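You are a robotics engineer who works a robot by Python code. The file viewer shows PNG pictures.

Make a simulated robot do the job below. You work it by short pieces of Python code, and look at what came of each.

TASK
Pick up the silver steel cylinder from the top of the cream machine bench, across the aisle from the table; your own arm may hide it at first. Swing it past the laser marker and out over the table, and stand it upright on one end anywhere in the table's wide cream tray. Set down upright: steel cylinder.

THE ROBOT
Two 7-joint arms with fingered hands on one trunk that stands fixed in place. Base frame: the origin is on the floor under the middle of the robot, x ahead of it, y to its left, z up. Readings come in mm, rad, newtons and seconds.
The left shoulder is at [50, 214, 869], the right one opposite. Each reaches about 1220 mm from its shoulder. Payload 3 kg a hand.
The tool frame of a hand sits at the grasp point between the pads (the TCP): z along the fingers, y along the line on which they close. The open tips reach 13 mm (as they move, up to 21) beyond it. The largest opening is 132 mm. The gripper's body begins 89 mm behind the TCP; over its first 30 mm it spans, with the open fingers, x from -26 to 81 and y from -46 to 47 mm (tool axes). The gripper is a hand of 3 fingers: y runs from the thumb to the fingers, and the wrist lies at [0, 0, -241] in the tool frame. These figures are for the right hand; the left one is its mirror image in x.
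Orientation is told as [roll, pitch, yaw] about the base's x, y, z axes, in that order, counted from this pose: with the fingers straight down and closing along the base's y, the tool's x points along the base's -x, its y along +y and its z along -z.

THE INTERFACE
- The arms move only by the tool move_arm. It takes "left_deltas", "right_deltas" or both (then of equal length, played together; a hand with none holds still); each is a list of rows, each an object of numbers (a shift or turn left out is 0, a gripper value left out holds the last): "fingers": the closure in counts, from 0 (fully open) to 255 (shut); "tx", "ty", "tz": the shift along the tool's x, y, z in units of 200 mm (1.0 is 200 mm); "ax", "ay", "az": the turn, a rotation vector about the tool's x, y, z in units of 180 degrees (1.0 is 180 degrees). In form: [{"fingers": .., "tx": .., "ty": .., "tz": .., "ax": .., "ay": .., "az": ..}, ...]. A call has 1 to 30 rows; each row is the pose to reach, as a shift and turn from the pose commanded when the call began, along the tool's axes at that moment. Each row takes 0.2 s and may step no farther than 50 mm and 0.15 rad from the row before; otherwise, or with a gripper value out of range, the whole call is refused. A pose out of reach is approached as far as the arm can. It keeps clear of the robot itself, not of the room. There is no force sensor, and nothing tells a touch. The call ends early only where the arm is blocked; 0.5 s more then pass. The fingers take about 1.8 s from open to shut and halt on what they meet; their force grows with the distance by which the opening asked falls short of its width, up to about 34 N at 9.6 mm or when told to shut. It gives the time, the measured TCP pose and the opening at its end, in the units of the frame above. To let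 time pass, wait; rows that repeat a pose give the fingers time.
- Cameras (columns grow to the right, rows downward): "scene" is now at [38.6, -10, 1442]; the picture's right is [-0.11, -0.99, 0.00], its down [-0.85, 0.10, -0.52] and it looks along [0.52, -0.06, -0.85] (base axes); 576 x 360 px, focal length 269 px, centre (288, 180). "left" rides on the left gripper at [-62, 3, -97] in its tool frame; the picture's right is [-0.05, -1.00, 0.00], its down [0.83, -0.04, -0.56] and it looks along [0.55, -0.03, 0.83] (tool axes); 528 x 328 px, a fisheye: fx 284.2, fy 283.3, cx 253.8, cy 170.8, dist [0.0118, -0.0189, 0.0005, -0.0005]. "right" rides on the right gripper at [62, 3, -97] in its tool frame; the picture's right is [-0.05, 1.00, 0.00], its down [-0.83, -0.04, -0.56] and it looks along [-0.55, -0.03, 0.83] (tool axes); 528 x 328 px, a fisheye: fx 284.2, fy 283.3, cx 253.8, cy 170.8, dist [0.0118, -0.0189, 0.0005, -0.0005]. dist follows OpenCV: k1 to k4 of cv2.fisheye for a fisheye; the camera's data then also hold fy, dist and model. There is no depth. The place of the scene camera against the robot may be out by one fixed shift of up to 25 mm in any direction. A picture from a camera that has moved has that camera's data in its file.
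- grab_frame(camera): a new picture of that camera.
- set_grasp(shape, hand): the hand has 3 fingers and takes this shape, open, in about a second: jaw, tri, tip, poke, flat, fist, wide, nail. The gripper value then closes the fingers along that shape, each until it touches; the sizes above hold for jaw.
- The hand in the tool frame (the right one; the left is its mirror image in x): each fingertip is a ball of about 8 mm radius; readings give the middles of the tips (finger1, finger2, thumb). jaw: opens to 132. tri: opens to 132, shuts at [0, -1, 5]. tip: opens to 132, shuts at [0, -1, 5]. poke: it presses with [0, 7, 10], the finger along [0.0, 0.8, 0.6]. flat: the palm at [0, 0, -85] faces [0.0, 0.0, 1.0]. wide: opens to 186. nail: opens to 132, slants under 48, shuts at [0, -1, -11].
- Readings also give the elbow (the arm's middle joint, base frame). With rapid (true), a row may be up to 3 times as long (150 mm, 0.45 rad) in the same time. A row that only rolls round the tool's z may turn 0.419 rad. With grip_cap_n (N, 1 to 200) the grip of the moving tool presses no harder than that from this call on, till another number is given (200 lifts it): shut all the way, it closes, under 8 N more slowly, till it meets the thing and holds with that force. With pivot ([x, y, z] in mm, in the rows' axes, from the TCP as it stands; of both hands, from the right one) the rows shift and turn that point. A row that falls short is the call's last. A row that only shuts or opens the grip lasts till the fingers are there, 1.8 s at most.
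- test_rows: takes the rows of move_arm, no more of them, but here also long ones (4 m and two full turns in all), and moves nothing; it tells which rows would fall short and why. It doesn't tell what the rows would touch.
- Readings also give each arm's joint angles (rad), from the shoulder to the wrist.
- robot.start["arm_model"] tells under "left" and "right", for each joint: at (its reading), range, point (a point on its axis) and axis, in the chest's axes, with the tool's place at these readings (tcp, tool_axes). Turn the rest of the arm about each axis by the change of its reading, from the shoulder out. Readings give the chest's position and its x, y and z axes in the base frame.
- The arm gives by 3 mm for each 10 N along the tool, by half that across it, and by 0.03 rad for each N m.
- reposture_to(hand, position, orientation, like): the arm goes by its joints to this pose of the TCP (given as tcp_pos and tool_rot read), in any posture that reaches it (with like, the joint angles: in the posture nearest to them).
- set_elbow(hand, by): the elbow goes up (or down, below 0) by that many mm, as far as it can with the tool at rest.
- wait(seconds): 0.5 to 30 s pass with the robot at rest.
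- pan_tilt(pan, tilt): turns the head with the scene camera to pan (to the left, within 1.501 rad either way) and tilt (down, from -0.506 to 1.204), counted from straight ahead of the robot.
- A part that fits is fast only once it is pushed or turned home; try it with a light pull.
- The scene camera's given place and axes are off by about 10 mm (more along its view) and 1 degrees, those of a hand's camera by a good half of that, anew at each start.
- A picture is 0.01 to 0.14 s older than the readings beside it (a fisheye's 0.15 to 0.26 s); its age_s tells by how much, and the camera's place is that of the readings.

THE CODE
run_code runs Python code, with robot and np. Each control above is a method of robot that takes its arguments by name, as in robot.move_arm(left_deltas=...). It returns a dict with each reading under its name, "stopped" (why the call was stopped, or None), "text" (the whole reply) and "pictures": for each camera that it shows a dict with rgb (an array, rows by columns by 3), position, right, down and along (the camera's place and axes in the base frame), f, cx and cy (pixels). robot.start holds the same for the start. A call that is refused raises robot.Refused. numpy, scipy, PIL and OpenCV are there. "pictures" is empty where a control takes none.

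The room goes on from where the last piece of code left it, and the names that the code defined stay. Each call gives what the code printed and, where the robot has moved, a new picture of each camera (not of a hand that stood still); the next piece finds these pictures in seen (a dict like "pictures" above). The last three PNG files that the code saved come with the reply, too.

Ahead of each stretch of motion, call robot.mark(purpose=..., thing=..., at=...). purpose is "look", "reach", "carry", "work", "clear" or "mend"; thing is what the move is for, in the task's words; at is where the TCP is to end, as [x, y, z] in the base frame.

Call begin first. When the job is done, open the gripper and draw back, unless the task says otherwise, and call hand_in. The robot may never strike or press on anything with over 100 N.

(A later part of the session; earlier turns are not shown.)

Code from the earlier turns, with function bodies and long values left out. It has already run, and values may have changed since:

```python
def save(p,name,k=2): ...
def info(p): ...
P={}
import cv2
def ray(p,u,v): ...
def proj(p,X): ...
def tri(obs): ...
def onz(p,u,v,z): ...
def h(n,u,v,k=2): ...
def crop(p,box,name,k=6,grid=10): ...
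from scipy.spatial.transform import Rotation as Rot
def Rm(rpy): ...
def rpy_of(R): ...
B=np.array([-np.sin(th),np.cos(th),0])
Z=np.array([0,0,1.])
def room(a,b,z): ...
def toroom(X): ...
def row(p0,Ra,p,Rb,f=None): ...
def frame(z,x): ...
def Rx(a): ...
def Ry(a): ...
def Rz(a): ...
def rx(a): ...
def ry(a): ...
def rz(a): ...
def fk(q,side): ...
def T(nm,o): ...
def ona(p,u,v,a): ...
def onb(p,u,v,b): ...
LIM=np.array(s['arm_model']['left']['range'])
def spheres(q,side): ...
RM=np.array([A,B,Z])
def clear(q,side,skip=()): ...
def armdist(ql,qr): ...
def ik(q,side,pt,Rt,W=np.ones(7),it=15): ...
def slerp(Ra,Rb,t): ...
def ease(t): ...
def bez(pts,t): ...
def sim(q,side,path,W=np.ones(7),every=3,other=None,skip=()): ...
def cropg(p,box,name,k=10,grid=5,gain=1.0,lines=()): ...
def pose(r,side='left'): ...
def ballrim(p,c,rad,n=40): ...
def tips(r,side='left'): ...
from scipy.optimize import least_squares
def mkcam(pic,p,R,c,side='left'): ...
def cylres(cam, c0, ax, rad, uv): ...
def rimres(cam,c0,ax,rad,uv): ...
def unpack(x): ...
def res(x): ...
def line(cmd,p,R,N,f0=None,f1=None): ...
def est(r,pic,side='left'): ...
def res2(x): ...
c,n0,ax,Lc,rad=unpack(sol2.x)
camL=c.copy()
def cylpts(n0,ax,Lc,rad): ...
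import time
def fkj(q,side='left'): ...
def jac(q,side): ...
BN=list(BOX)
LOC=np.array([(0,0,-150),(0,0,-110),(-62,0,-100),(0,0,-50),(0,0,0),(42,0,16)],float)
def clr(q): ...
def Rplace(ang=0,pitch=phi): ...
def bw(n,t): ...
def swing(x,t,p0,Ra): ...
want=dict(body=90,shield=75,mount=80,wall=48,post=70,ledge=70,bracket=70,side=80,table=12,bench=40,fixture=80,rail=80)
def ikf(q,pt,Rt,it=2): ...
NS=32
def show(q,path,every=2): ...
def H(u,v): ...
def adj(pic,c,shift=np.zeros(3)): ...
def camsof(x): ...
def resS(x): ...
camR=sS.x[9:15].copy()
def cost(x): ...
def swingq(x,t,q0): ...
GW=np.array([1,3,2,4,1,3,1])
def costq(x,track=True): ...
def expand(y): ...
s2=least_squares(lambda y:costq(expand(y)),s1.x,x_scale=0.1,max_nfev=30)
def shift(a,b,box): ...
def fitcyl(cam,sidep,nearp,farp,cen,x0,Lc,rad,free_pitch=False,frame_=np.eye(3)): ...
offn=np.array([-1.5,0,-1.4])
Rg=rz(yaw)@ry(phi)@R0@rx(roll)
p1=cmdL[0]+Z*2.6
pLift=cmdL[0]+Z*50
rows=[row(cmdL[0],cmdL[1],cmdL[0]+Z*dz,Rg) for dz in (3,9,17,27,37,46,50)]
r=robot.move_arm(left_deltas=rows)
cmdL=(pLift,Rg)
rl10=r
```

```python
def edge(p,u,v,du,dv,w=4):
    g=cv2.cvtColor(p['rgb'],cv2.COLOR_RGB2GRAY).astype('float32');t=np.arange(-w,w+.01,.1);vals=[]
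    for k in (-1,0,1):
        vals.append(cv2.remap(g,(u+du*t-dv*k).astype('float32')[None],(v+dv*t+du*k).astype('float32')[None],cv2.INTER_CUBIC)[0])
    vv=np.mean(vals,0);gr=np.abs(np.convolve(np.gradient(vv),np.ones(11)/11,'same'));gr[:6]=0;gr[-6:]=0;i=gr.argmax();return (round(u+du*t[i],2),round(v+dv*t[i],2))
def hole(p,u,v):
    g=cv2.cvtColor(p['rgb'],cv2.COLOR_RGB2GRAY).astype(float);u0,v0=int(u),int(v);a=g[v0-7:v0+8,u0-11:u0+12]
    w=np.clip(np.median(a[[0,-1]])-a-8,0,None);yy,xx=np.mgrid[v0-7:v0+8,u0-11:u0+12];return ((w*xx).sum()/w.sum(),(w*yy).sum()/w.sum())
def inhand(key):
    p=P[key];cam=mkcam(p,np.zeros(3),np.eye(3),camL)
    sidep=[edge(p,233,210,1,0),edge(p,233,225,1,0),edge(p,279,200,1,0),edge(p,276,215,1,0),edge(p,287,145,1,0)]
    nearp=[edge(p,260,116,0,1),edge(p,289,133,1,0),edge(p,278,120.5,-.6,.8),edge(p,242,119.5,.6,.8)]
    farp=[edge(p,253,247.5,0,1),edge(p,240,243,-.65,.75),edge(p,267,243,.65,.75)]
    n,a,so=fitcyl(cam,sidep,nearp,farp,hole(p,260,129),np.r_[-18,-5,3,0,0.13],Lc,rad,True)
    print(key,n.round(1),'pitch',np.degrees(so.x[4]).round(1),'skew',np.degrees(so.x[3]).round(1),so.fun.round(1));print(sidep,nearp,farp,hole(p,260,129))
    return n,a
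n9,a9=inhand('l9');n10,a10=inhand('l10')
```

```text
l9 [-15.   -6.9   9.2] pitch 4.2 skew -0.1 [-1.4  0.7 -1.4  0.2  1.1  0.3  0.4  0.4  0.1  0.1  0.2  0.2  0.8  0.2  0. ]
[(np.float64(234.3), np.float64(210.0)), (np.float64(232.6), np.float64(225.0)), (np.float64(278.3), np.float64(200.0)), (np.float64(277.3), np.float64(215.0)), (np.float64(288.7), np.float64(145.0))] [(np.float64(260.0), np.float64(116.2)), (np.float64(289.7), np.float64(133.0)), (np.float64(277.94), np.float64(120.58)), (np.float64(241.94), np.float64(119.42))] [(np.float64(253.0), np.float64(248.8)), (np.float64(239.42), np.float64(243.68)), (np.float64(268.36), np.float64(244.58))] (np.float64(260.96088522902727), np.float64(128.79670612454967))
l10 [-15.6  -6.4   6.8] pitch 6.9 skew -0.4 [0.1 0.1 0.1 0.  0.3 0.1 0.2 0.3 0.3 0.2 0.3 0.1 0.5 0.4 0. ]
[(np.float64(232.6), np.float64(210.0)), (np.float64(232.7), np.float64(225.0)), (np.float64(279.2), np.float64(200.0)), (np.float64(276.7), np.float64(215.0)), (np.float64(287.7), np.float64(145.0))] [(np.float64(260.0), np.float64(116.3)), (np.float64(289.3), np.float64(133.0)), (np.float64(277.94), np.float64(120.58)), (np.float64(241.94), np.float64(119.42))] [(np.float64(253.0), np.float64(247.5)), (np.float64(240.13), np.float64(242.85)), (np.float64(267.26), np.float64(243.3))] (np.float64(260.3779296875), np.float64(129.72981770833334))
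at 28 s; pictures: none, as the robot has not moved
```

```python
phi=np.radians(9)
qLift,_=ik(np.array(rl10['left_joint angles']),'left',pLift+offn,Rg)
LOC[-1]=(36,-6,13)
for b in (-845,-860,-875):
    q,e=ik([-1.1,.45,0,.2,0,-.1,1.57],'left',room(200,b,727),Rplace(np.radians(3.3),phi),it=50);print(b,q.round(2),round(e,2),np.linalg.svd(fkj(q)[3])[1][-1].round(3))
pEnd=room(200,-858,775);REnd=Rplace(np.radians(3.3),phi)
qE,_=ik([-1.1,.45,0,.2,0,-.1,1.57],'left',pEnd,REnd,it=60)
want.update(shield=62,table=18,post=48);wv=np.array([want[k] for k in BN]+[60.])
def costq(x,track=True):
    q=qLift.copy();e=[];pp=pLift;Q=np.r_[[qLift],x.reshape(-1,7),[qE]];Rp=Rg
    for t in np.arange(1,NS+1)/NS:
        qn=bw(len(Q)-1,t)@Q;p,R,_,_=fkj(qn);q2=ikf(q,p,R) if track else qn;c,J=clr(q2)
        e+=list(np.maximum(wv-c,0)/4)+list((q2-q)*GW*4)+list((p-pp)/22)+[max(0,600-p[2])/150]+list((R-Rp).ravel()*8)
        e+=list(np.maximum(0,np.maximum(LIM[:,0]+0.06-q2,q2-LIM[:,1]+0.06))*100)
        e+=[max(0,0.09-np.linalg.svd(J,compute_uv=False)[-1])*80*(t<0.95)]
        q=q2;pp=p;Rp=R
    return np.array(e)
# raise the degree of the earlier curve
Qo=np.r_[[qLift],expand(s2.x).reshape(-1,7),[qE]];ts=np.linspace(0,1,40)
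Y=np.array([bw(5,t)@Qo for t in ts]);Bm=np.array([bw(7,t) for t in ts]);Qn=np.linalg.lstsq(Bm,Y,rcond=None)[0]
y0=Qn[1:-1][:,[0,1,3,5]].ravel()
t0=time.time();s3=least_squares(lambda y:np.r_[costq(expand(y)),(y-y0)*0.5],y0,x_scale=0.1,max_nfev=30);print(time.time()-t0,s3.cost)
show(qLift,[swingq(expand(s3.x),t,qLift) for t in np.arange(1,41)/40],2)
```

```text
-845 [-1.06  0.56  0.02  0.16 -0.01 -0.2   1.58] 0.0 0.101
-860 [-1.06  0.58  0.01  0.12 -0.01 -0.17  1.58] 0.0 0.091
-875 [-1.06  0.61  0.01  0.07 -0.01 -0.13  1.58] 0.0 0.078
9.619062423706055 112.93972282241454
0 [540. 409. 733.] z [-0.12  0.05 -0.99] [ 1.03  0.22 -0.14  0.51  0.24  0.18  1.09] top 1297 sv0.200 [('bench', 46), ('post', 49), ('wall', 96)] sh 291
2 [543. 331. 732.] z [-0.1   0.06 -0.99] [ 0.85  0.21 -0.12  0.54  0.27  0.15  1.08] top 1308 sv0.195 [('bench', 45), ('post', 48), ('wall', 95)] sh 259
4 [544. 259. 708.] z [-0.1   0.05 -0.99] [ 0.68  0.22 -0.1   0.56  0.29  0.11  1.07] top 1301 sv0.187 [('bench', 39), ('post', 48), ('wall', 95)] sh 234
6 [544. 195. 669.] z [-0.07  0.05 -1.  ] [ 0.53  0.24 -0.07  0.57  0.3   0.06  1.06] top 1281 sv0.177 [('post', 75), ('bench', 80), ('wall', 99)] sh 206
8 [543. 137. 621.] z [-0.01  0.04 -1.  ] [ 0.38  0.28 -0.02  0.58  0.29 -0.01  1.05] top 1251 sv0.161 [('ledge', 89), ('mount', 99), ('wall', 107)] sh 171
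10 [543.  81. 571.] z [ 0.08  0.   -1.  ] [ 0.24  0.33  0.05  0.59  0.25 -0.1   1.02] top 1212 sv0.145 [('mount', 74), ('ledge', 77), ('bracket', 88)] sh 143
12 [544.  25. 524.] z [ 0.21 -0.06 -0.98] [ 0.1   0.37  0.14  0.59  0.15 -0.2   0.99] top 1176 sv0.133 [('mount', 66), ('ledge', 66), ('bracket', 81)] sh 127
14 [545. -34. 489.] z [ 0.34 -0.16 -0.93] [-0.03  0.42  0.22  0.59 -0.02 -0.29  1.  ] top 1138 sv0.131 [('mount', 75), ('ledge', 78), ('bracket', 98)] sh 111
16 [543. -97. 468.] z [ 0.46 -0.3  -0.84] [-0.17  0.47  0.25  0.58 -0.18 -0.38  1.06] top 1102 sv0.133 [('ledge', 86), ('shield', 88), ('mount', 89)] sh 88
18 [ 534. -163.  462.] z [ 0.54 -0.45 -0.71] [-0.3   0.51  0.25  0.57 -0.28 -0.47  1.14] top 1070 sv0.126 [('shield', 68), ('ledge', 95), ('mount', 118)] sh 68
20 [ 517. -229.  470.] z [ 0.56 -0.59 -0.57] [-0.44  0.54  0.24  0.55 -0.31 -0.53  1.23] top 1054 sv0.111 [('shield', 60), ('ledge', 112), ('bracket', 135)] sh 60
22 [ 493. -296.  489.] z [ 0.54 -0.72 -0.44] [-0.58  0.55  0.23  0.53 -0.31 -0.58  1.3 ] top 1052 sv0.100 [('shield', 62), ('ledge', 136), ('bracket', 156)] sh 62
24 [ 464. -362.  516.] z [ 0.49 -0.81 -0.32] [-0.7   0.55  0.21  0.52 -0.28 -0.6   1.36] top 1051 sv0.099 [('shield', 68), ('ledge', 165), ('fixture', 169)] sh 68
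26 [ 432. -429.  552.] z [ 0.42 -0.87 -0.24] [-0.79  0.54  0.2   0.5  -0.25 -0.6   1.4 ] top 1054 sv0.109 [('shield', 72), ('fixture', 169), ('body', 171)] sh 72
28 [ 398. -495.  597.] z [ 0.35 -0.92 -0.19] [-0.86  0.51  0.18  0.49 -0.22 -0.57  1.42] top 1068 sv0.126 [('shield', 73), ('side', 132), ('body', 156)] sh 73
30 [ 362. -556.  648.] z [ 0.29 -0.94 -0.16] [-0.92  0.47  0.17  0.48 -0.2  -0.53  1.44] top 1098 sv0.145 [('shield', 62), ('side', 95), ('table', 121)] sh 62
32 [ 326. -613.  704.] z [ 0.23 -0.96 -0.16] [-0.98  0.44  0.16  0.46 -0.17 -0.48  1.46] top 1127 sv0.154 [('shield', 64), ('table', 65), ('side', 94)] sh 64
34 [ 292. -669.  754.] z [ 0.17 -0.97 -0.16] [-1.04  0.41  0.15  0.43 -0.15 -0.41  1.49] top 1145 sv0.150 [('table', 16), ('shield', 77), ('body', 114)] sh 77
36 [ 259. -735.  788.] z [ 0.13 -0.98 -0.16] [-1.1   0.42  0.13  0.37 -0.12 -0.34  1.54] top 1140 sv0.135 [('table', 26), ('R', 101), ('shield', 103)] sh 103
38 [ 223. -817.  791.] z [ 0.08 -0.99 -0.15] [-1.14  0.48  0.1   0.25 -0.1  -0.24  1.61] top 1092 sv0.110 [('table', 29), ('R', 70), ('shield', 149)] sh 149
39 [ 200. -858.  775.] z [ 0.06 -0.99 -0.16] [-1.15  0.54  0.08  0.16 -0.09 -0.18  1.64] top 1054 sv0.094 [('table', 13), ('R', 59), ('fixture', 171)] sh 182
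at 28 s; pictures: none, as the robot has not moved
```

```python
xsw=expand(s3.x)
def sample(t0,t1,N,ramp=4):
    ts=np.linspace(t0,t1,400);PP=[swingq(xsw,t,qLift) for t in ts]
    ds=[np.hypot(np.linalg.norm(b[0]-a[0]),250*Rot.from_matrix(a[1].T@b[1]).magnitude()) for a,b in zip(PP[:-1],PP[1:])];S=np.r_[0,np.cumsum(ds)]
    v=np.minimum(1,np.minimum(np.arange(N)+.7,N-np.arange(N)-.3)/ramp);sk=np.cumsum(v)/v.sum()*S[-1]
    return [(lambda pr:(pr[0]-offn,pr[1]))(swingq(xsw,np.interp(x,S,ts),qLift)) for x in sk]
def steps(cmd,path):
    pp=[cmd]+path;return max(np.linalg.norm(b[0]-a[0]) for a,b in zip(pp[:-1],pp[1:])),max(Rot.from_matrix(a[1].T@b[1]).magnitude() for a,b in zip(pp[:-1],pp[1:]))
tm=0.36
path1=sample(0,tm,17,3);path2=sample(tm,1,30,3.5)
print(steps(cmdL,path1),steps(path1[-1],path2))
rows=[row(cmdL[0],cmdL[1],p,R) for p,R in path1]
t=robot.test_rows(left_deltas=rows);print(t['text'])
qp=show(qLift,path1,100)
if 'every row is in reach' in t['text']:
    robot.mark(purpose="carry",thing="steel cylinder",at=room(200,-858,727).round().tolist())
    r=robot.move_arm(left_deltas=rows);cmdL=path1[-1]
    print(r['stopped']);print(r['text'][:330]);rl11=r;print(cmdL[0],fk(qp,'left')[2][9])
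```

```text
(np.float64(38.768345501520315), 0.0862460196005805) (np.float64(41.33470533623983), 0.10699725393954644)
every row is in reach
left fingertips at the last pose, as now bent (base frame): [[507.0, 243.0, 498.0], [484.0, 247.0, 490.0], [490.0, 212.0, 493.0]]
0 [542. 438. 726.] z [-0.13  0.04 -0.99] [ 1.09  0.24 -0.14  0.48  0.23  0.2   1.09] top 1287 sv0.200 [('bench', 39), ('post', 47), ('wall', 94)] sh 301
16 [547. -17. 499.] z [ 0.3  -0.13 -0.94] [ 0.01  0.41  0.19  0.59  0.04 -0.26  0.99] top 1151 sv0.130 [('mount', 68), ('ledge', 72), ('bracket', 91)] sh 116
None
time_s: 31.6
left_tcp_pos: [490.8, 231.0, 497.4]
left_tool_rot: [0.073, -0.324, -0.165]
left_grip_width: 17.0
left_shape: jaw
left_fingertips: [[-12.6, 10.8, 5.5], [12.4, 10.1, 5.4], [-0.2, -22.9, 4.2]]
left_joint angles: [0.005, 0.408, 0.187, 0.592, 0.031, -0.264, 1.016]
left_elbow: [470.3, 285.3, 997.1]
right_tcp_pos: [268.8, 
[493.9358748  234.86518869 499.21601926] [ 472.47113282  288.46341989 1000.55720924]
at 32 s; pictures: scene, left
```

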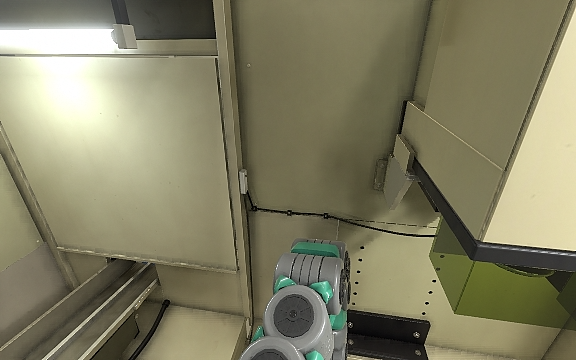

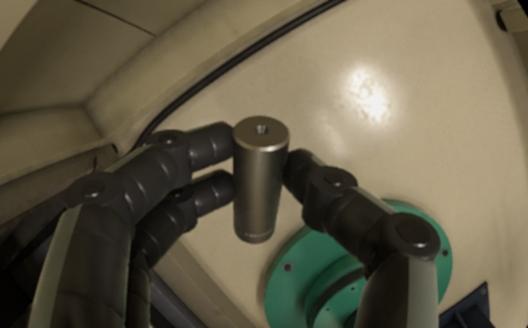

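```python
P['l11']=robot.grab_frame(camera='left')['pictures']['left']
cropg(P['l11'],(160,90,360,270),'a.png',5,gain=1.4)
p=P['l11'];print(hole(p,261,129),edge(p,260,116,0,1),edge(p,289,133,1,0),edge(p,253,243.5,0,1),edge(p,233,220,1,0),edge(p,276,215,1,0))
qn=np.array(rl11['left_joint angles']);show(qn,path2,3)
rows=[row(cmdL[0],cmdL[1],p_,R) for p_,R in path2]
print(robot.test_rows(left_deltas=rows)['text'])
```

```text
(np.float64(265.74678111587986), np.float64(130.76824034334763)) (np.float64(260.0), np.float64(115.3)) (np.float64(288.3), np.float64(133.0)) (np.float64(253.0), np.float64(243.5)) (np.float64(232.8), np.float64(220.0)) (np.float64(276.3), np.float64(215.0))
0 [547. -23. 496.] z [ 0.31 -0.14 -0.94] [-0.    0.41  0.19  0.59  0.02 -0.27  1.02] top 1147 sv0.131 [('mount', 67), ('ledge', 73), ('bracket', 93)] sh 110
3 [545. -91. 470.] z [ 0.45 -0.28 -0.85] [-0.15  0.46  0.23  0.58 -0.15 -0.37  1.08] top 1107 sv0.133 [('ledge', 84), ('mount', 86), ('shield', 88)] sh 88
6 [ 531. -187.  465.] z [ 0.55 -0.5  -0.67] [-0.34  0.52  0.23  0.56 -0.27 -0.49  1.19] top 1062 sv0.122 [('shield', 62), ('ledge', 99), ('bracket', 123)] sh 62
9 [ 500. -282.  486.] z [ 0.55 -0.69 -0.46] [-0.54  0.55  0.21  0.54 -0.29 -0.57  1.29] top 1052 sv0.104 [('shield', 59), ('ledge', 129), ('bracket', 150)] sh 59
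12 [ 459. -378.  525.] z [ 0.48 -0.83 -0.3 ] [-0.7   0.55  0.19  0.51 -0.26 -0.6   1.37] top 1052 sv0.102 [('shield', 68), ('fixture', 168), ('ledge', 171)] sh 68
15 [ 412. -472.  580.] z [ 0.38 -0.9  -0.2 ] [-0.82  0.52  0.17  0.5  -0.22 -0.59  1.42] top 1060 sv0.121 [('shield', 71), ('side', 151), ('body', 161)] sh 71
18 [ 363. -558.  651.] z [ 0.29 -0.94 -0.16] [-0.91  0.47  0.15  0.48 -0.18 -0.53  1.45] top 1100 sv0.146 [('shield', 61), ('side', 93), ('table', 119)] sh 61
21 [ 312. -638.  729.] z [ 0.2  -0.97 -0.16] [-0.99  0.42  0.14  0.45 -0.15 -0.45  1.48] top 1138 sv0.154 [('table', 42), ('shield', 70), ('side', 103)] sh 70
24 [ 261. -733.  789.] z [ 0.13 -0.98 -0.16] [-1.08  0.42  0.12  0.37 -0.11 -0.34  1.54] top 1141 sv0.136 [('table', 27), ('shield', 101), ('R', 103)] sh 101
27 [ 215. -836.  787.] z [ 0.07 -0.99 -0.15] [-1.13  0.5   0.08  0.22 -0.08 -0.22  1.62] top 1075 sv0.103 [('table', 25), ('R', 70), ('shield', 159)] sh 159
29 [ 201. -859.  776.] z [ 0.06 -0.99 -0.16] [-1.13  0.54  0.07  0.16 -0.08 -0.18  1.63] top 1054 sv0.093 [('table', 14), ('R', 62), ('fixture', 171)] sh 179
every row is in reach
left fingertips at the last pose, as now bent (base frame): [[583.0, -673.0, 788.0], [580.0, -670.0, 764.0], [553.0, -687.0, 776.0]]
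at 32 s; pictures: scene, a.png
```

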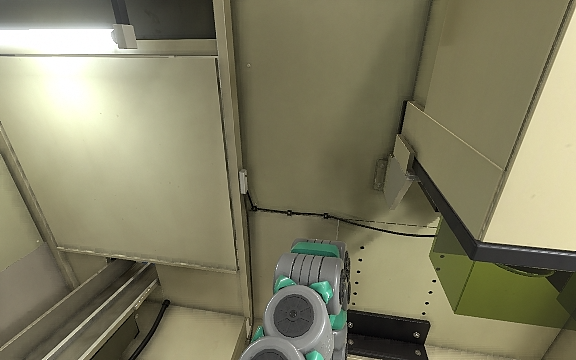

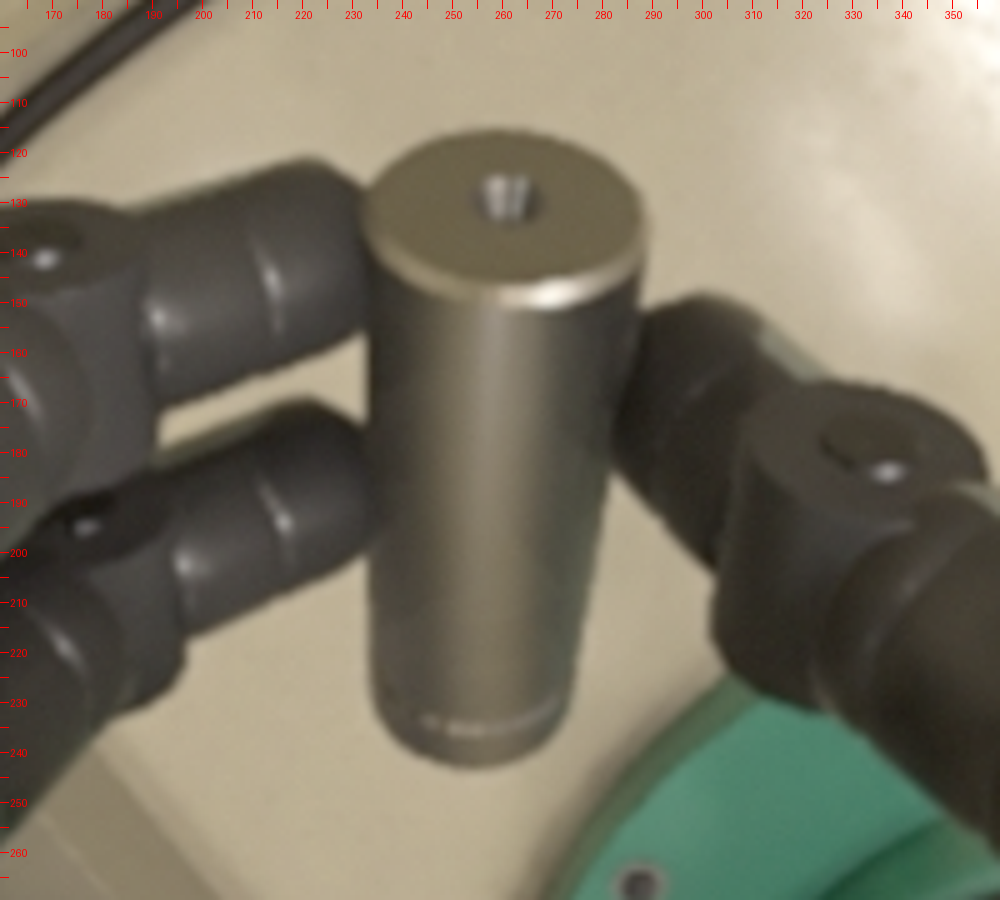

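```python
path2=sample(tm,1,27,3)
n2=len(path2)
path2=[(p_,R@ry(np.radians(4)*ease(max(0,(i+1)/n2-0.5)*2))) for i,(p_,R) in enumerate(path2)]
st=steps(cmdL,path2);print(st,RM@path2[-1][1][:,2])
rows=[row(cmdL[0],cmdL[1],p_,R) for p_,R in path2]
t=robot.test_rows(left_deltas=rows);print(t['text'])
if 'every row is in reach' in t['text'] and st[0]<49.5 and (RM@path2[-1][1][:,2])[2]<-0.2:
    r=robot.move_arm(left_deltas=rows);cmdL=path2[-1]
    print(r['stopped']);print(r['text'][:330]);rl12=r;print(cmdL[0],rpy_of(cmdL[1]))
    P['l12']=robot.grab_frame(camera='left')['pictures']['left'];P['r12']=robot.grab_frame(camera='right')['pictures']['right']
    cropg(P['l12'],(160,90,360,270),'a.png',5,gain=1.4);save(P['r12'],'b.png')
```

```text
(np.float64(45.56345507620071), 0.11780436112593741) [ 0.0560881  -0.97275454 -0.22495051]
every row is in reach
left fingertips at the last pose, as now bent (base frame): [[583.0, -673.0, 787.0], [580.0, -669.0, 764.0], [553.0, -687.0, 776.0]]
None
time_s: 37.5
left_tcp_pos: [569.2, -672.1, 777.6]
left_tool_rot: [-0.01, -1.344, -1.031]
left_grip_width: 17.0
left_shape: jaw
left_fingertips: [[-11.5, 11.1, 4.6], [12.4, 10.1, 5.4], [-0.2, -22.9, 4.2]]
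left_joint angles: [-1.1, 0.525, 0.042, 0.162, -0.054, -0.143, 1.618]
left_elbow: [323.1, -257.9, 980.0]
right_tcp_pos: [269.0
[ 571.57013444 -671.69399295  776.40190204] [ 0.00000225 -1.34390408 -1.0384738 ]
at 37 s; pictures: scene, left, a.png, b.png
```

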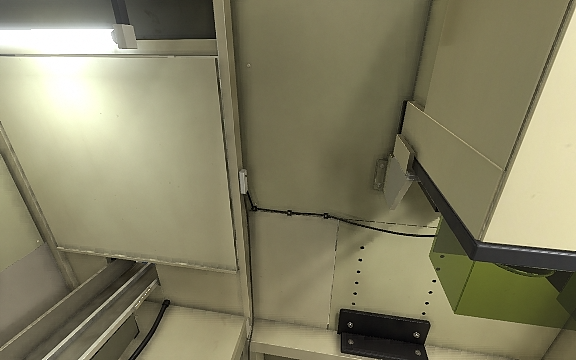

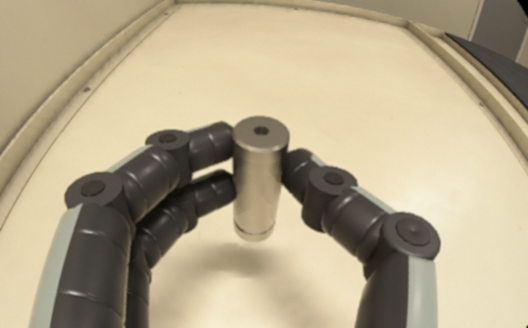

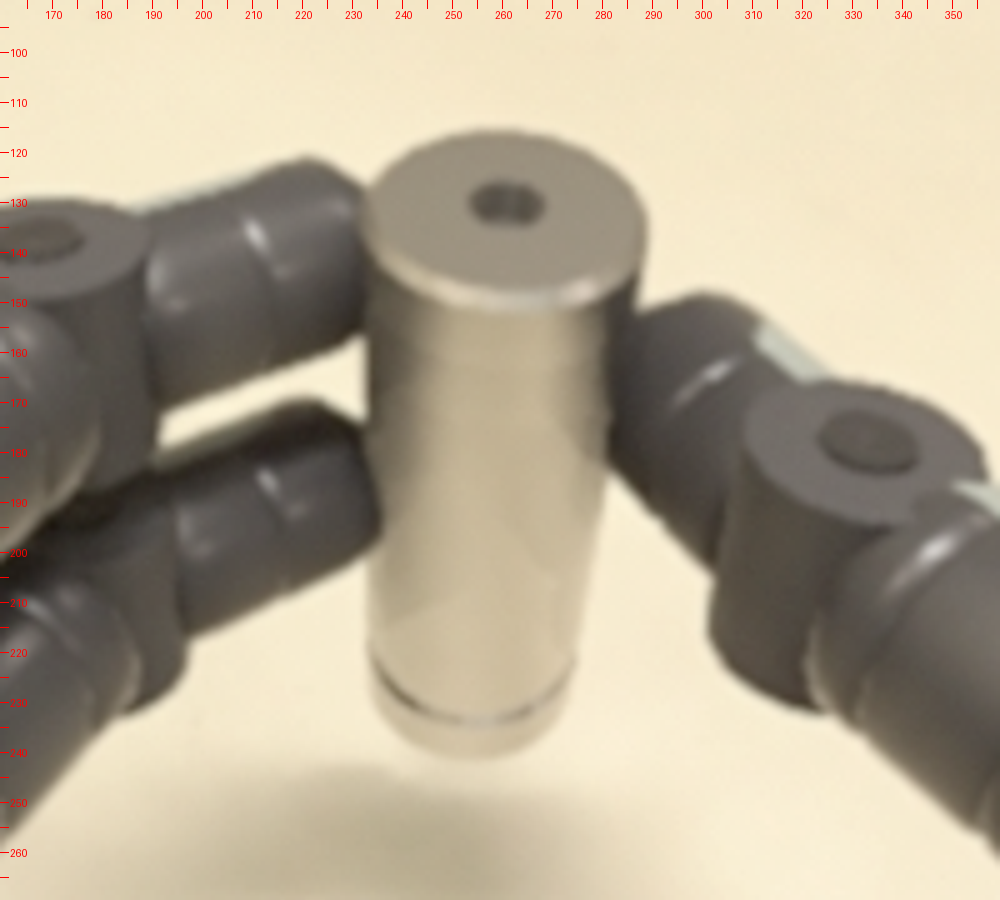

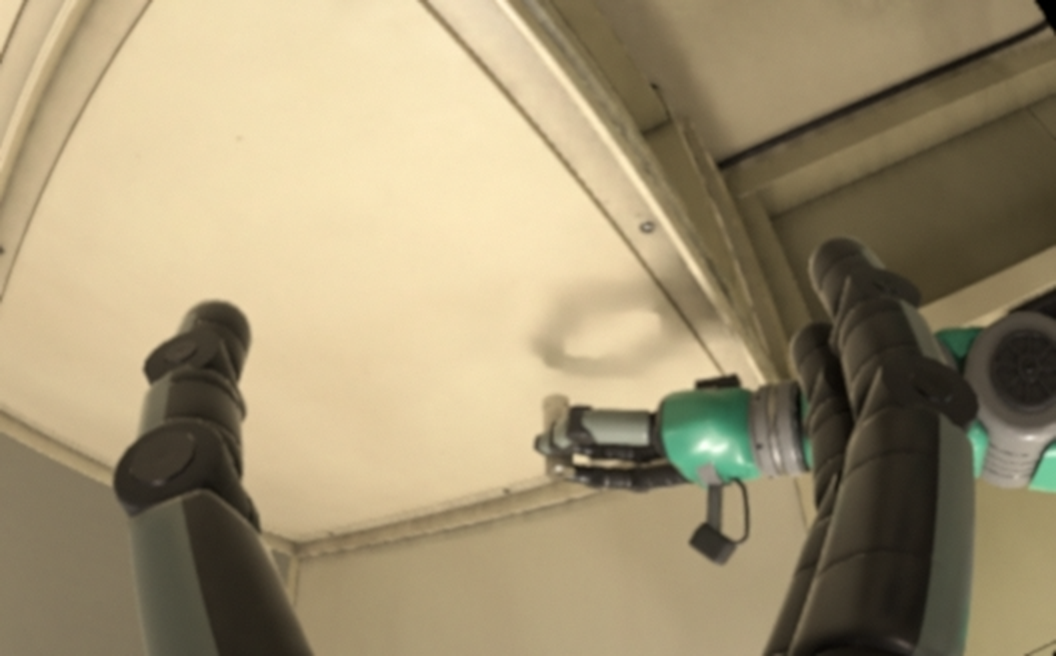

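```python
pT=np.mean(est(rl12,P['l12']),0);RT=cmdL[1];print(pT,pT-cmdL[0])
cl=mkcam(P['l12'],pT,pose(rl12)[1],camL);cr=adj(P['r1'],camR);cr['rgb']=P['r12']['rgb']
top=pT+RT@np.array([-16,-6.4,4.5])
cropg(cr,(255,170,415,260),'a.png',8,gain=1.2,lines=cylpts(top,-Z,Lc,rad)+[tips(rl12)])
cropg(P['l12'],(60,70,120,110),'b.png',10)
cropg(P['l12'],(450,85,510,125),'c.png',10)
T('screw left',[(cl,87,89.3),(cr,*H(507,490))])
T('screw div',[(cl,481,103),(cr,*H(1,251))])
T('far corner',[(cl,175,6),(cr,*H(298,545))])
def ontool(cam,u,v,y):
    o,d=ray(cam,u,v);o=RT.T@(o-pT);d=RT.T@d;return (o+d*(y-o[1])/d[1]).round(1)
for y in (-20,0,20): print(y,[ontool(cr,*H(*a),y).tolist() for a in [(696,381),(738,374),(690,390),(790,382),(600,408)]])
```

```text
[ 569.78207908 -672.49457444  778.63534337] [-1.78805536 -0.80058149  2.23344133]
screw left [ 884.2 -763.2  680.9] room [  438. -1083.   681.] [[-0.0, -0.3], [0.0, -0.1]]
screw div [  346.7 -1132.    683. ] room [ -209. -1165.   683.] [[-0.1, 1.0], [-0.4, 1.0]]
far corner [ 1140.4 -1207.    673.1] room [  463. -1595.   673.] [[-0.5, -2.8], [0.2, -2.2]]
-20 [[33.5, -20.0, -111.8], [33.2, -20.0, -141.1], [27.7, -20.0, -107.7], [21.6, -20.0, -175.0], [24.6, -20.0, -38.8]]
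0 [[43.8, 0.0, -103.4], [43.6, 0.0, -134.5], [37.7, 0.0, -99.0], [31.2, 0.0, -170.5], [34.4, 0.0, -25.7]]
20 [[54.2, 20.0, -95.0], [53.9, 20.0, -128.0], [47.7, 20.0, -90.3], [40.8, 20.0, -166.1], [44.2, 20.0, -12.6]]
at 37 s; pictures: a.png, b.png, c.png
```

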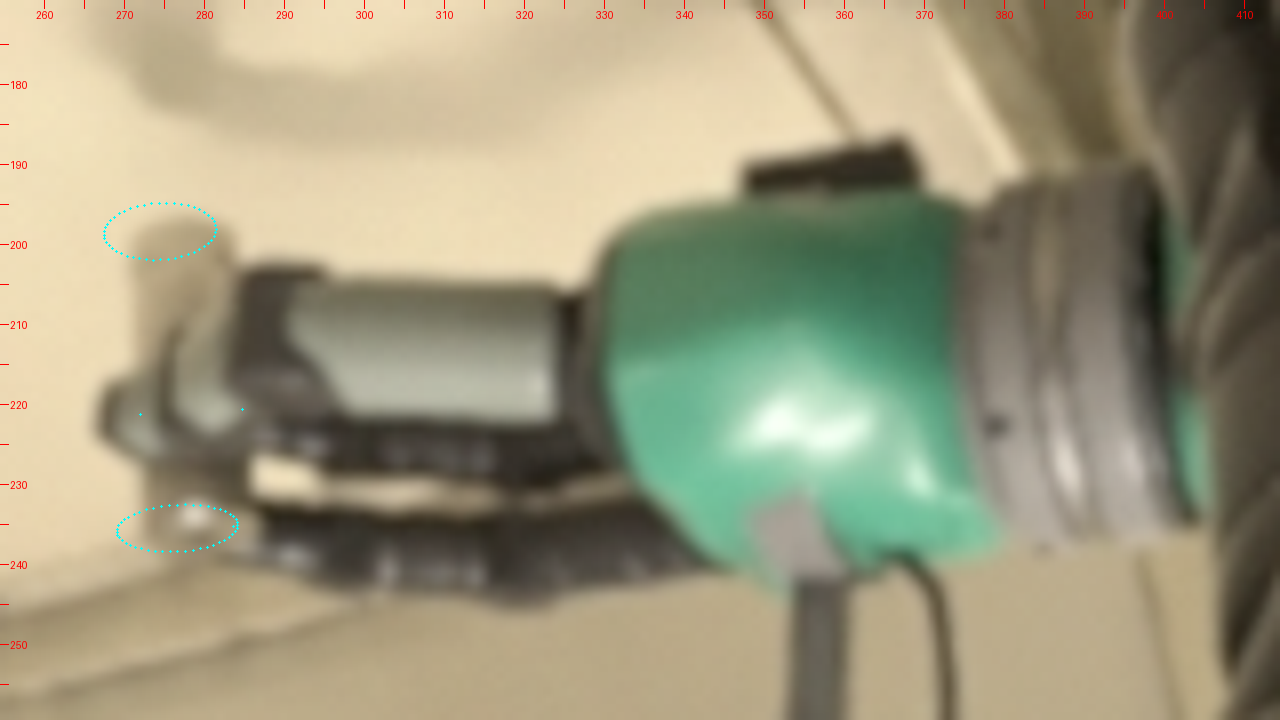

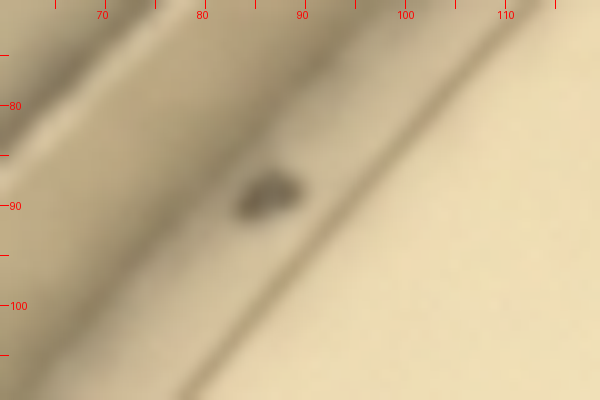

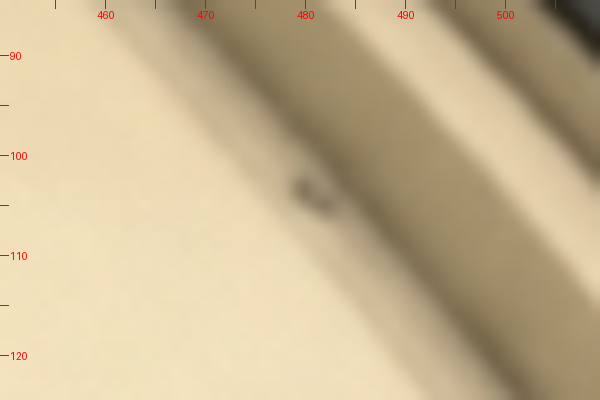

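```python
p=P['l12'];pr=P['r12']
Ls=[edge(p,233,210,1,0,3),edge(p,273.5,222,1,0,3),edge(p,287,145,1,0,3)]
Ln=[edge(p,260,115.7,0,1),edge(p,288.7,133,1,0),edge(p,278,120.5,-.6,.8),edge(p,242,119.5,.6,.8)]
Lf=[edge(p,253,241.5,0,1,3),edge(p,240,237,-.65,.75,3),edge(p,267,237,.65,.75,3)]
Rs=[edge(pr,271.2,203,1,0,2),edge(pr,271.4,208,1,0,2),edge(pr,272.2,232,1,0,2),(283.7,201.0)]
Rf=[edge(pr,277.5,196.7,0,1,2)];Rn=[edge(pr,277,238.3,0,1,2)]
def fitboth(cl,cr,Ls,Ln,Lf,hc,Rs,Rn,Rf,x0):
    def f(x):
        n=x[:3];a=np.array([x[3],x[4],-1]);a/=np.linalg.norm(a);L_,r_=x[5:7];sh=x[7:9]
        e=[cylres(cl,n,a,r_,u)/.5 for u in Ls]+[rimres(cl,n+a*0.5,a,r_-0.3,u)/.6 for u in Ln]+[rimres(cl,n+a*(L_-0.5),a,r_-0.3,u)/.6 for u in Lf]+list((proj(cl,n)-hc)/.5)
        e+=[cylres(cr,n,a,r_,np.add(u,sh))/.4 for u in Rs]+[rimres(cr,n+a*.5,a,r_-.3,np.add(u,sh))/.5 for u in Rn]+[rimres(cr,n+a*(L_-.5),a,r_-.3,np.add(u,sh))/.5 for u in Rf]+list(sh/1.0)
        return np.array(e)
    so=least_squares(f,x0,x_scale=[1,1,1,.01,.01,1,.3,1,1],diff_step=None);sd=np.sqrt(np.diag(np.linalg.pinv(so.jac.T@so.jac)))
    print(so.x.round(3),'\n',sd.round(3),'\n',so.fun.round(1));return so.x
xc=fitboth(cl,cr,Ls,Ln,Lf,(260.6,130.2),Rs,Rn,Rf,np.r_[pT+RT@[-18,-6,0],0,0,61.5,10.6,0,0])
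a_=np.array([xc[3],xc[4],-1]);a_/=np.linalg.norm(a_);bot=xc[:3]+a_*xc[5]
print('tilt in room axes (deg)',np.degrees(RM@a_)[:2],'bottom',toroom(bot),'below TCP',pT[2]-bot[2],RT.T@(xc[:3]-pT),RT.T@(bot-pT))
for b in (-862,-868,-874):
    q,e=ik(np.array(rl12['left_joint angles']),'left',room(200,b,720),RT,it=50);print(b,q.round(2),round(e,2),np.linalg.svd(fkj(q)[3])[1][-1].round(3))
```

```text
[ 566.517 -678.377  797.452   -0.018    0.      63.237   10.707   -0.118    0.274] 
 [0.468 0.974 0.847 0.003 0.007 0.867 0.158 0.638 0.553] 
 [ 0.9  0.9 -0.5  0.2  0.8  0.5  0.9  0.5  0.3  0.4  0.1  0.7 -0.1 -1.3 -0.2 -1.5  0.6  0.8 -0.1  0.3]
tilt in room axes (deg) [-0.88521217  0.48193116] bottom [ 193. -862.  734.] below TCP 44.41063604221074 [-19.10195061  -5.79874393  -0.90854326] [42.63702999 -6.74354342 12.74227647]
-862 [-1.1   0.58  0.04  0.11 -0.05 -0.13  1.63] 0.0 0.082
-868 [-1.1   0.59  0.04  0.09 -0.05 -0.12  1.63] 0.0 0.078
-874 [-1.09  0.61  0.03  0.07 -0.05 -0.1   1.63] 0.01 0.073
at 37 s; pictures: none, as the robot has not moved
```

```python
corr=Rot.from_rotvec(np.cross(a_,-Z)).as_matrix()
RT2=corr@cmdL[1];p2=cmdL[0]-Z*49-B*6
path,rows=line(cmdL,p2,RT2,7)
print(robot.test_rows(left_deltas=rows)['text'][:40])
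r=robot.move_arm(left_deltas=rows);cmdL=path[-1]
print(r['stopped']);print(r['text'][:330]);rl13=r;print(cmdL[0],rpy_of(cmdL[1]))
P['l13']=robot.grab_frame(camera='left')['pictures']['left'];P['r13']=robot.grab_frame(camera='right')['pictures']['right']
print([np.round(x-cmdL[0],1).tolist() for x in est(r,P['l13'])])
cropg(P['l13'],(160,100,360,290),'a.png',5,gain=0.8);cropg(P['r13'],(250,140,410,230),'b.png',8,gain=0.8)
```

```text
every row is in reach
left fingertips at
None
time_s: 39.3
left_tcp_pos: [572.4, -678.0, 728.4]
left_tool_rot: [0.045, -1.356, -1.078]
left_grip_width: 17.0
left_shape: jaw
left_fingertips: [[-11.5, 11.1, 4.6], [12.4, 10.1, 5.4], [-0.2, -22.9, 4.2]]
left_joint angles: [-1.096, 0.581, 0.037, 0.11, -0.033, -0.133, 1.602]
left_elbow: [319.9, -258.1, 922.2]
right_tcp_pos: [268.
[ 574.312722   -677.03049119  727.40190204] [ 0.06909802 -1.35268727 -1.10586823]
[[-1.9, -1.0, 1.0], [0.6, -1.0, 1.5], [-1.8, 1.2, 1.9]]
at 39 s; pictures: scene, left, a.png, b.png
```

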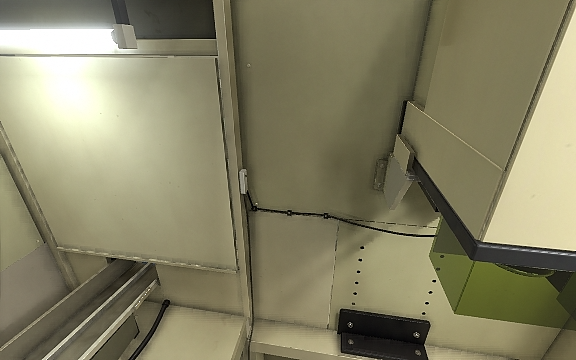

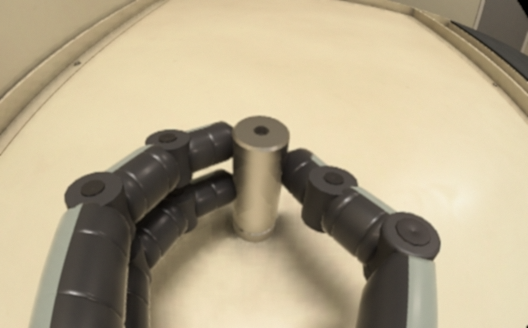

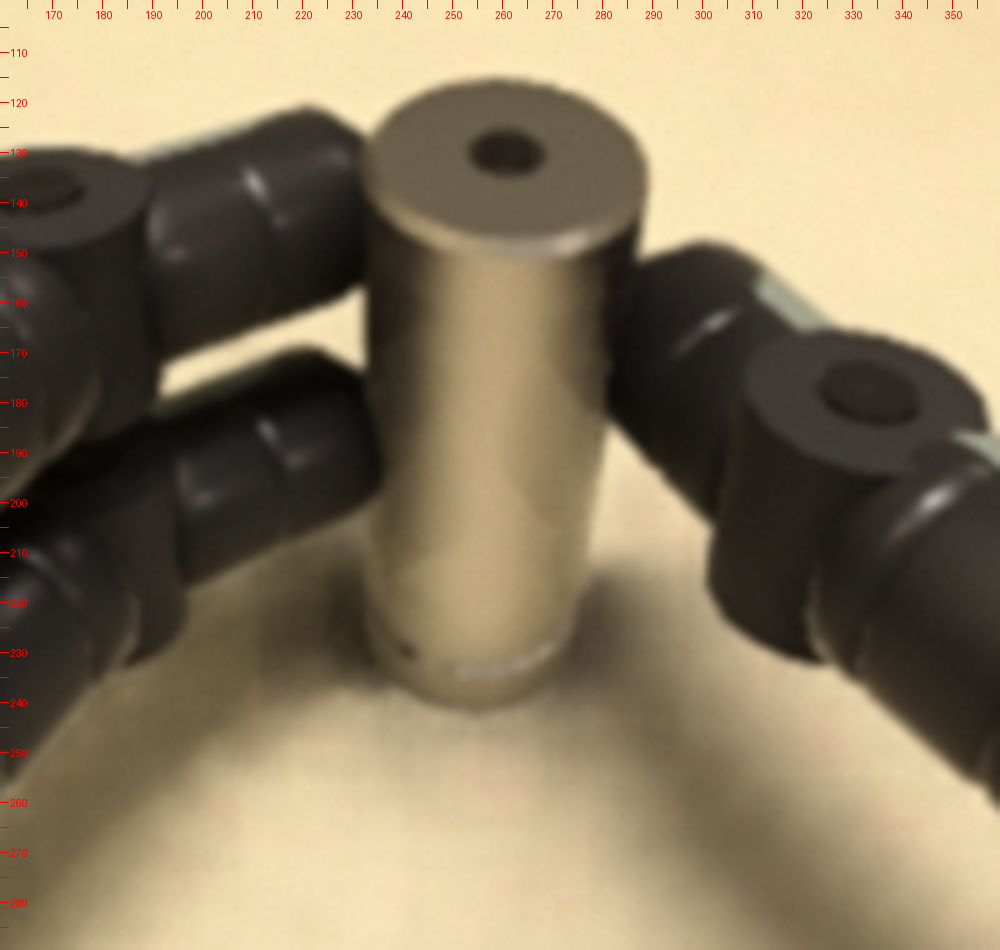

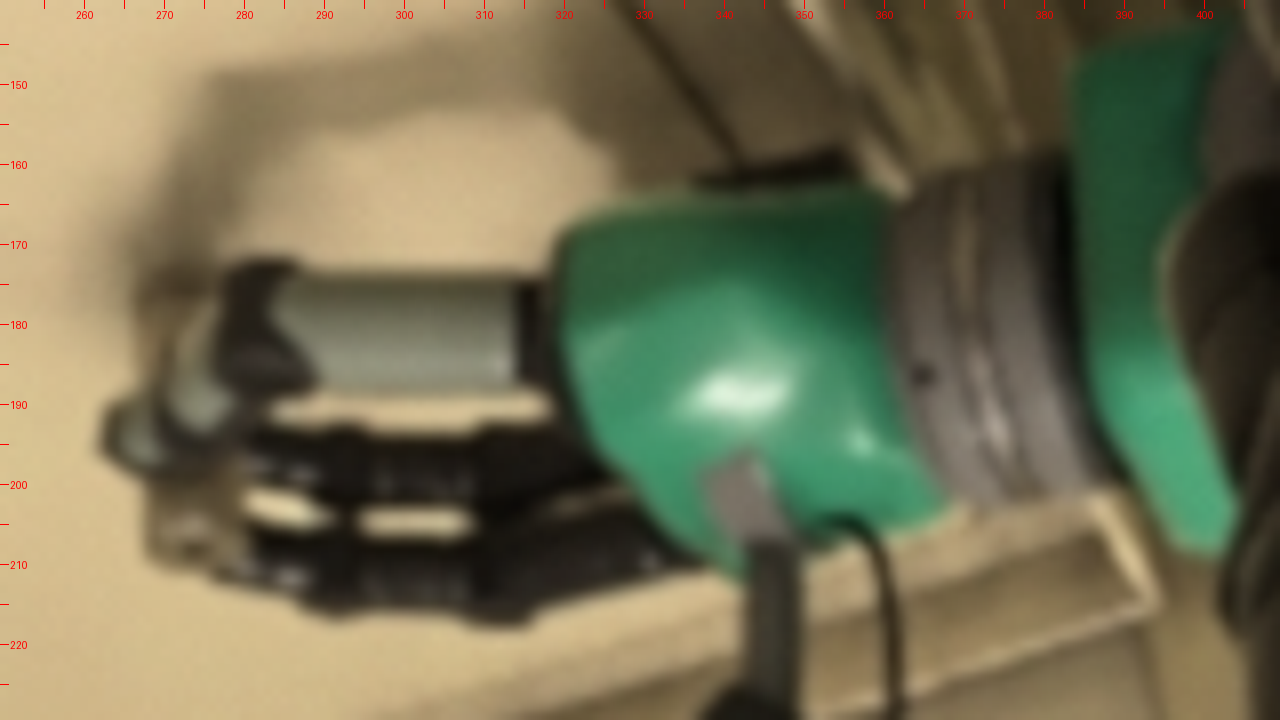

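```python
pT3=0.5*(np.mean(est(rl13,P['l13']),0)+pT+(p2-path2[-1][0]));print(pT3,np.mean(est(rl13,P['l13']),0))
cl3=mkcam(P['l13'],pT3,pose(rl13)[1],camL)
cropg(P['l13'],(50,45,110,85),'b.png',10)
cropg(P['l13'],(465,65,525,105),'c.png',10)
def spot(p,u,v,w=4):
    g=cv2.GaussianBlur(cv2.cvtColor(p['rgb'],cv2.COLOR_RGB2GRAY).astype('float32'),(0,0),1.0);g=g-cv2.medianBlur(g.astype('uint8'),11)
    u0,v0=int(round(u)),int(round(v));a=-g[v0-w:v0+w+1,u0-w:u0+w+1];a=np.clip(a-0.4*a.max(),0,None);yy,xx=np.mgrid[v0-w:v0+w+1,u0-w:u0+w+1];return (a*xx).sum()/a.sum(),(a*yy).sum()/a.sum()
sa=[spot(P['l12'],87,89),spot(P['l13'],77,63),spot(P['l12'],481,104),spot(P['l13'],494.5,84)];print(np.round(sa,1))
T('left screw L only',[(cl,*sa[0]),(cl3,*sa[1])]);T('div screw L only',[(cl,*sa[2]),(cl3,*sa[3])])
T('left screw',[(cl,*sa[0]),(cl3,*sa[1]),(cr,*H(507,490))]);T('div screw',[(cl,*sa[2]),(cl3,*sa[3]),(cr,*H(1,251))])
b3=pT3+pose(rl13)[1]@(RT.T@(bot-pT));print('bottom',b3)
cr3=dict(cr);cr3['rgb']=P['r13']['rgb']
T('shadow now',[(cl3,255,223),(cr3,272.5,173)])
T('shadow before',[(cl,250,258),(cr,275,175)])
print([proj(cl3,b3-Z*g).round(1) for g in (0,3,6)],[proj(cr3,b3-Z*g).round(1) for g in (0,3,6)])
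cropg(P['l12'],(160,190,360,328),'a.png',5,gain=0.5)
```

```text
[ 572.90142559 -677.55544827  729.26411533] [ 573.27818453 -677.27982386  728.89288728]
[[ 86.9  89.3]
 [ 77.6  63.3]
 [481.7 103.1]
 [495.1  84.1]]
left screw L only [ 877.4 -759.2  684.1] room [  433. -1076.   684.] [[-0.4, 0.2], [0.5, -0.2]]
div screw L only [  337.2 -1160.3   676.1] room [ -230. -1186.   676.] [[-0.4, -0.3], [0.4, 0.3]]
left screw [ 886.5 -763.3  680.2] room [  440. -1084.   680.] [[-0.5, -0.3], [0.7, 0.0], [0.1, -0.1]]
div screw [  346.7 -1131.9   683.3] room [ -209. -1165.   683.] [[-0.7, 0.8], [0.7, 0.3], [-0.5, 1.1]]
bottom [ 569.19581624 -683.68284087  684.82898471]
shadow now [ 569.6 -685.4  679.6] room [ 193. -870.  680.] [[-0.5, 4.9], [-1.1, 1.2]]
shadow before [ 566.9 -680.6  684.9] room [ 193. -864.  685.] [[-0.5, 2.2], [-0.8, 0.5]]
[array([253.9, 225.3]), array([253.7, 228.3]), array([253.4, 231.3])] [array([272.5, 176.5]), array([272.4, 175. ]), array([272.3, 173.6])]
at 39 s; pictures: b.png, c.png, a.png
```

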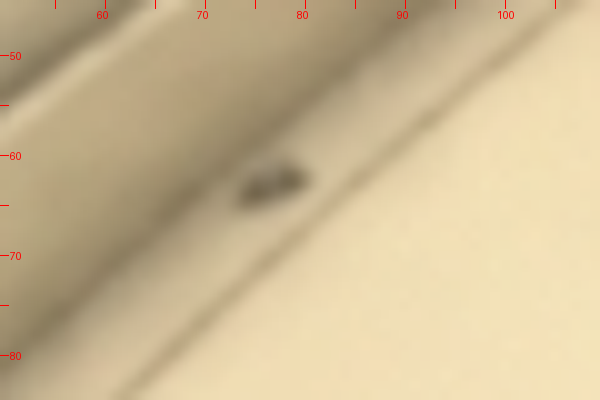

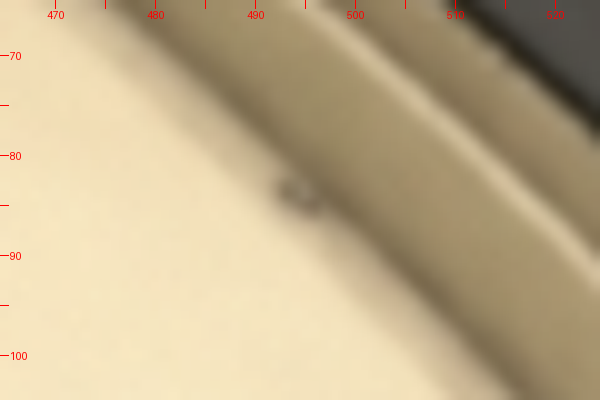

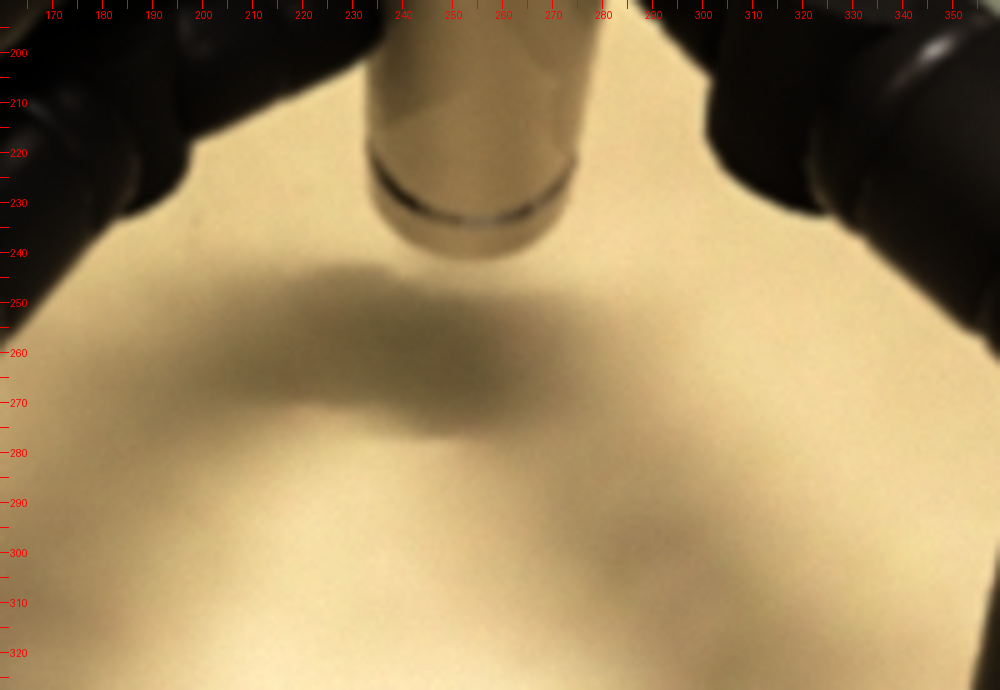

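```python
d_=cmdL[1][:,2].copy();d_[2]=0;d_/=np.linalg.norm(d_)
for z in (677,680,683):
    e=onz(cl,247,276.5,z);f_=bot-d_*10.7;print(z,'shadow edge minus foot edge: fwd',((e-f_)@d_).round(1),'side',((e-f_)@np.cross(Z,d_)).round(1),'height',(bot[2]-z).round(1))
for key in ('l12','l13'):
    g=cv2.cvtColor(P[key]['rgb'],cv2.COLOR_RGB2GRAY).astype(float)
    print(key,g[234:290:1,251:257].mean(1).round().astype(int))
cropg(P['l13'],(215,205,295,265),'a.png',12,gain=0.8)
cropg(P['r13'],(255,160,295,215),'b.png',16,gain=0.9,lines=cylpts(b3,Z,63.2,10.7))
print(shift('l12','l13',(236,112,285,152)))
```

```text
677 shadow edge minus foot edge: fwd 4.4 side 1.4 height 57.2
680 shadow edge minus foot edge: fwd 3.2 side 1.5 height 54.2
683 shadow edge minus foot edge: fwd 2.0 side 1.7 height 51.2
l12 [161 168 176 178 178 178 178 185 197 204 204 202 200 196 188 179 172 166 162 159 157 156 154 152 150 150 148 149 148 148 149 149 148 150 151 154 155
 158 160 164 168 174 181 189 198 203 205 207 210 211 213 214 215 216 216 217]
l13 [156 151 143 139 137 133 130 134 148 164 174 178 178 182 187 192 194 198 200 202 204 205 207 208 209 212 213 214 214 214 214 216 218 220 222 223 223
 223 223 223 224 226 226 226 226 226 226 226 226 227 228 227 227 227 228 226]
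(array([-0.17, -0.1 ], dtype=float32), 0.99)
at 39 s; pictures: a.png, b.png
```

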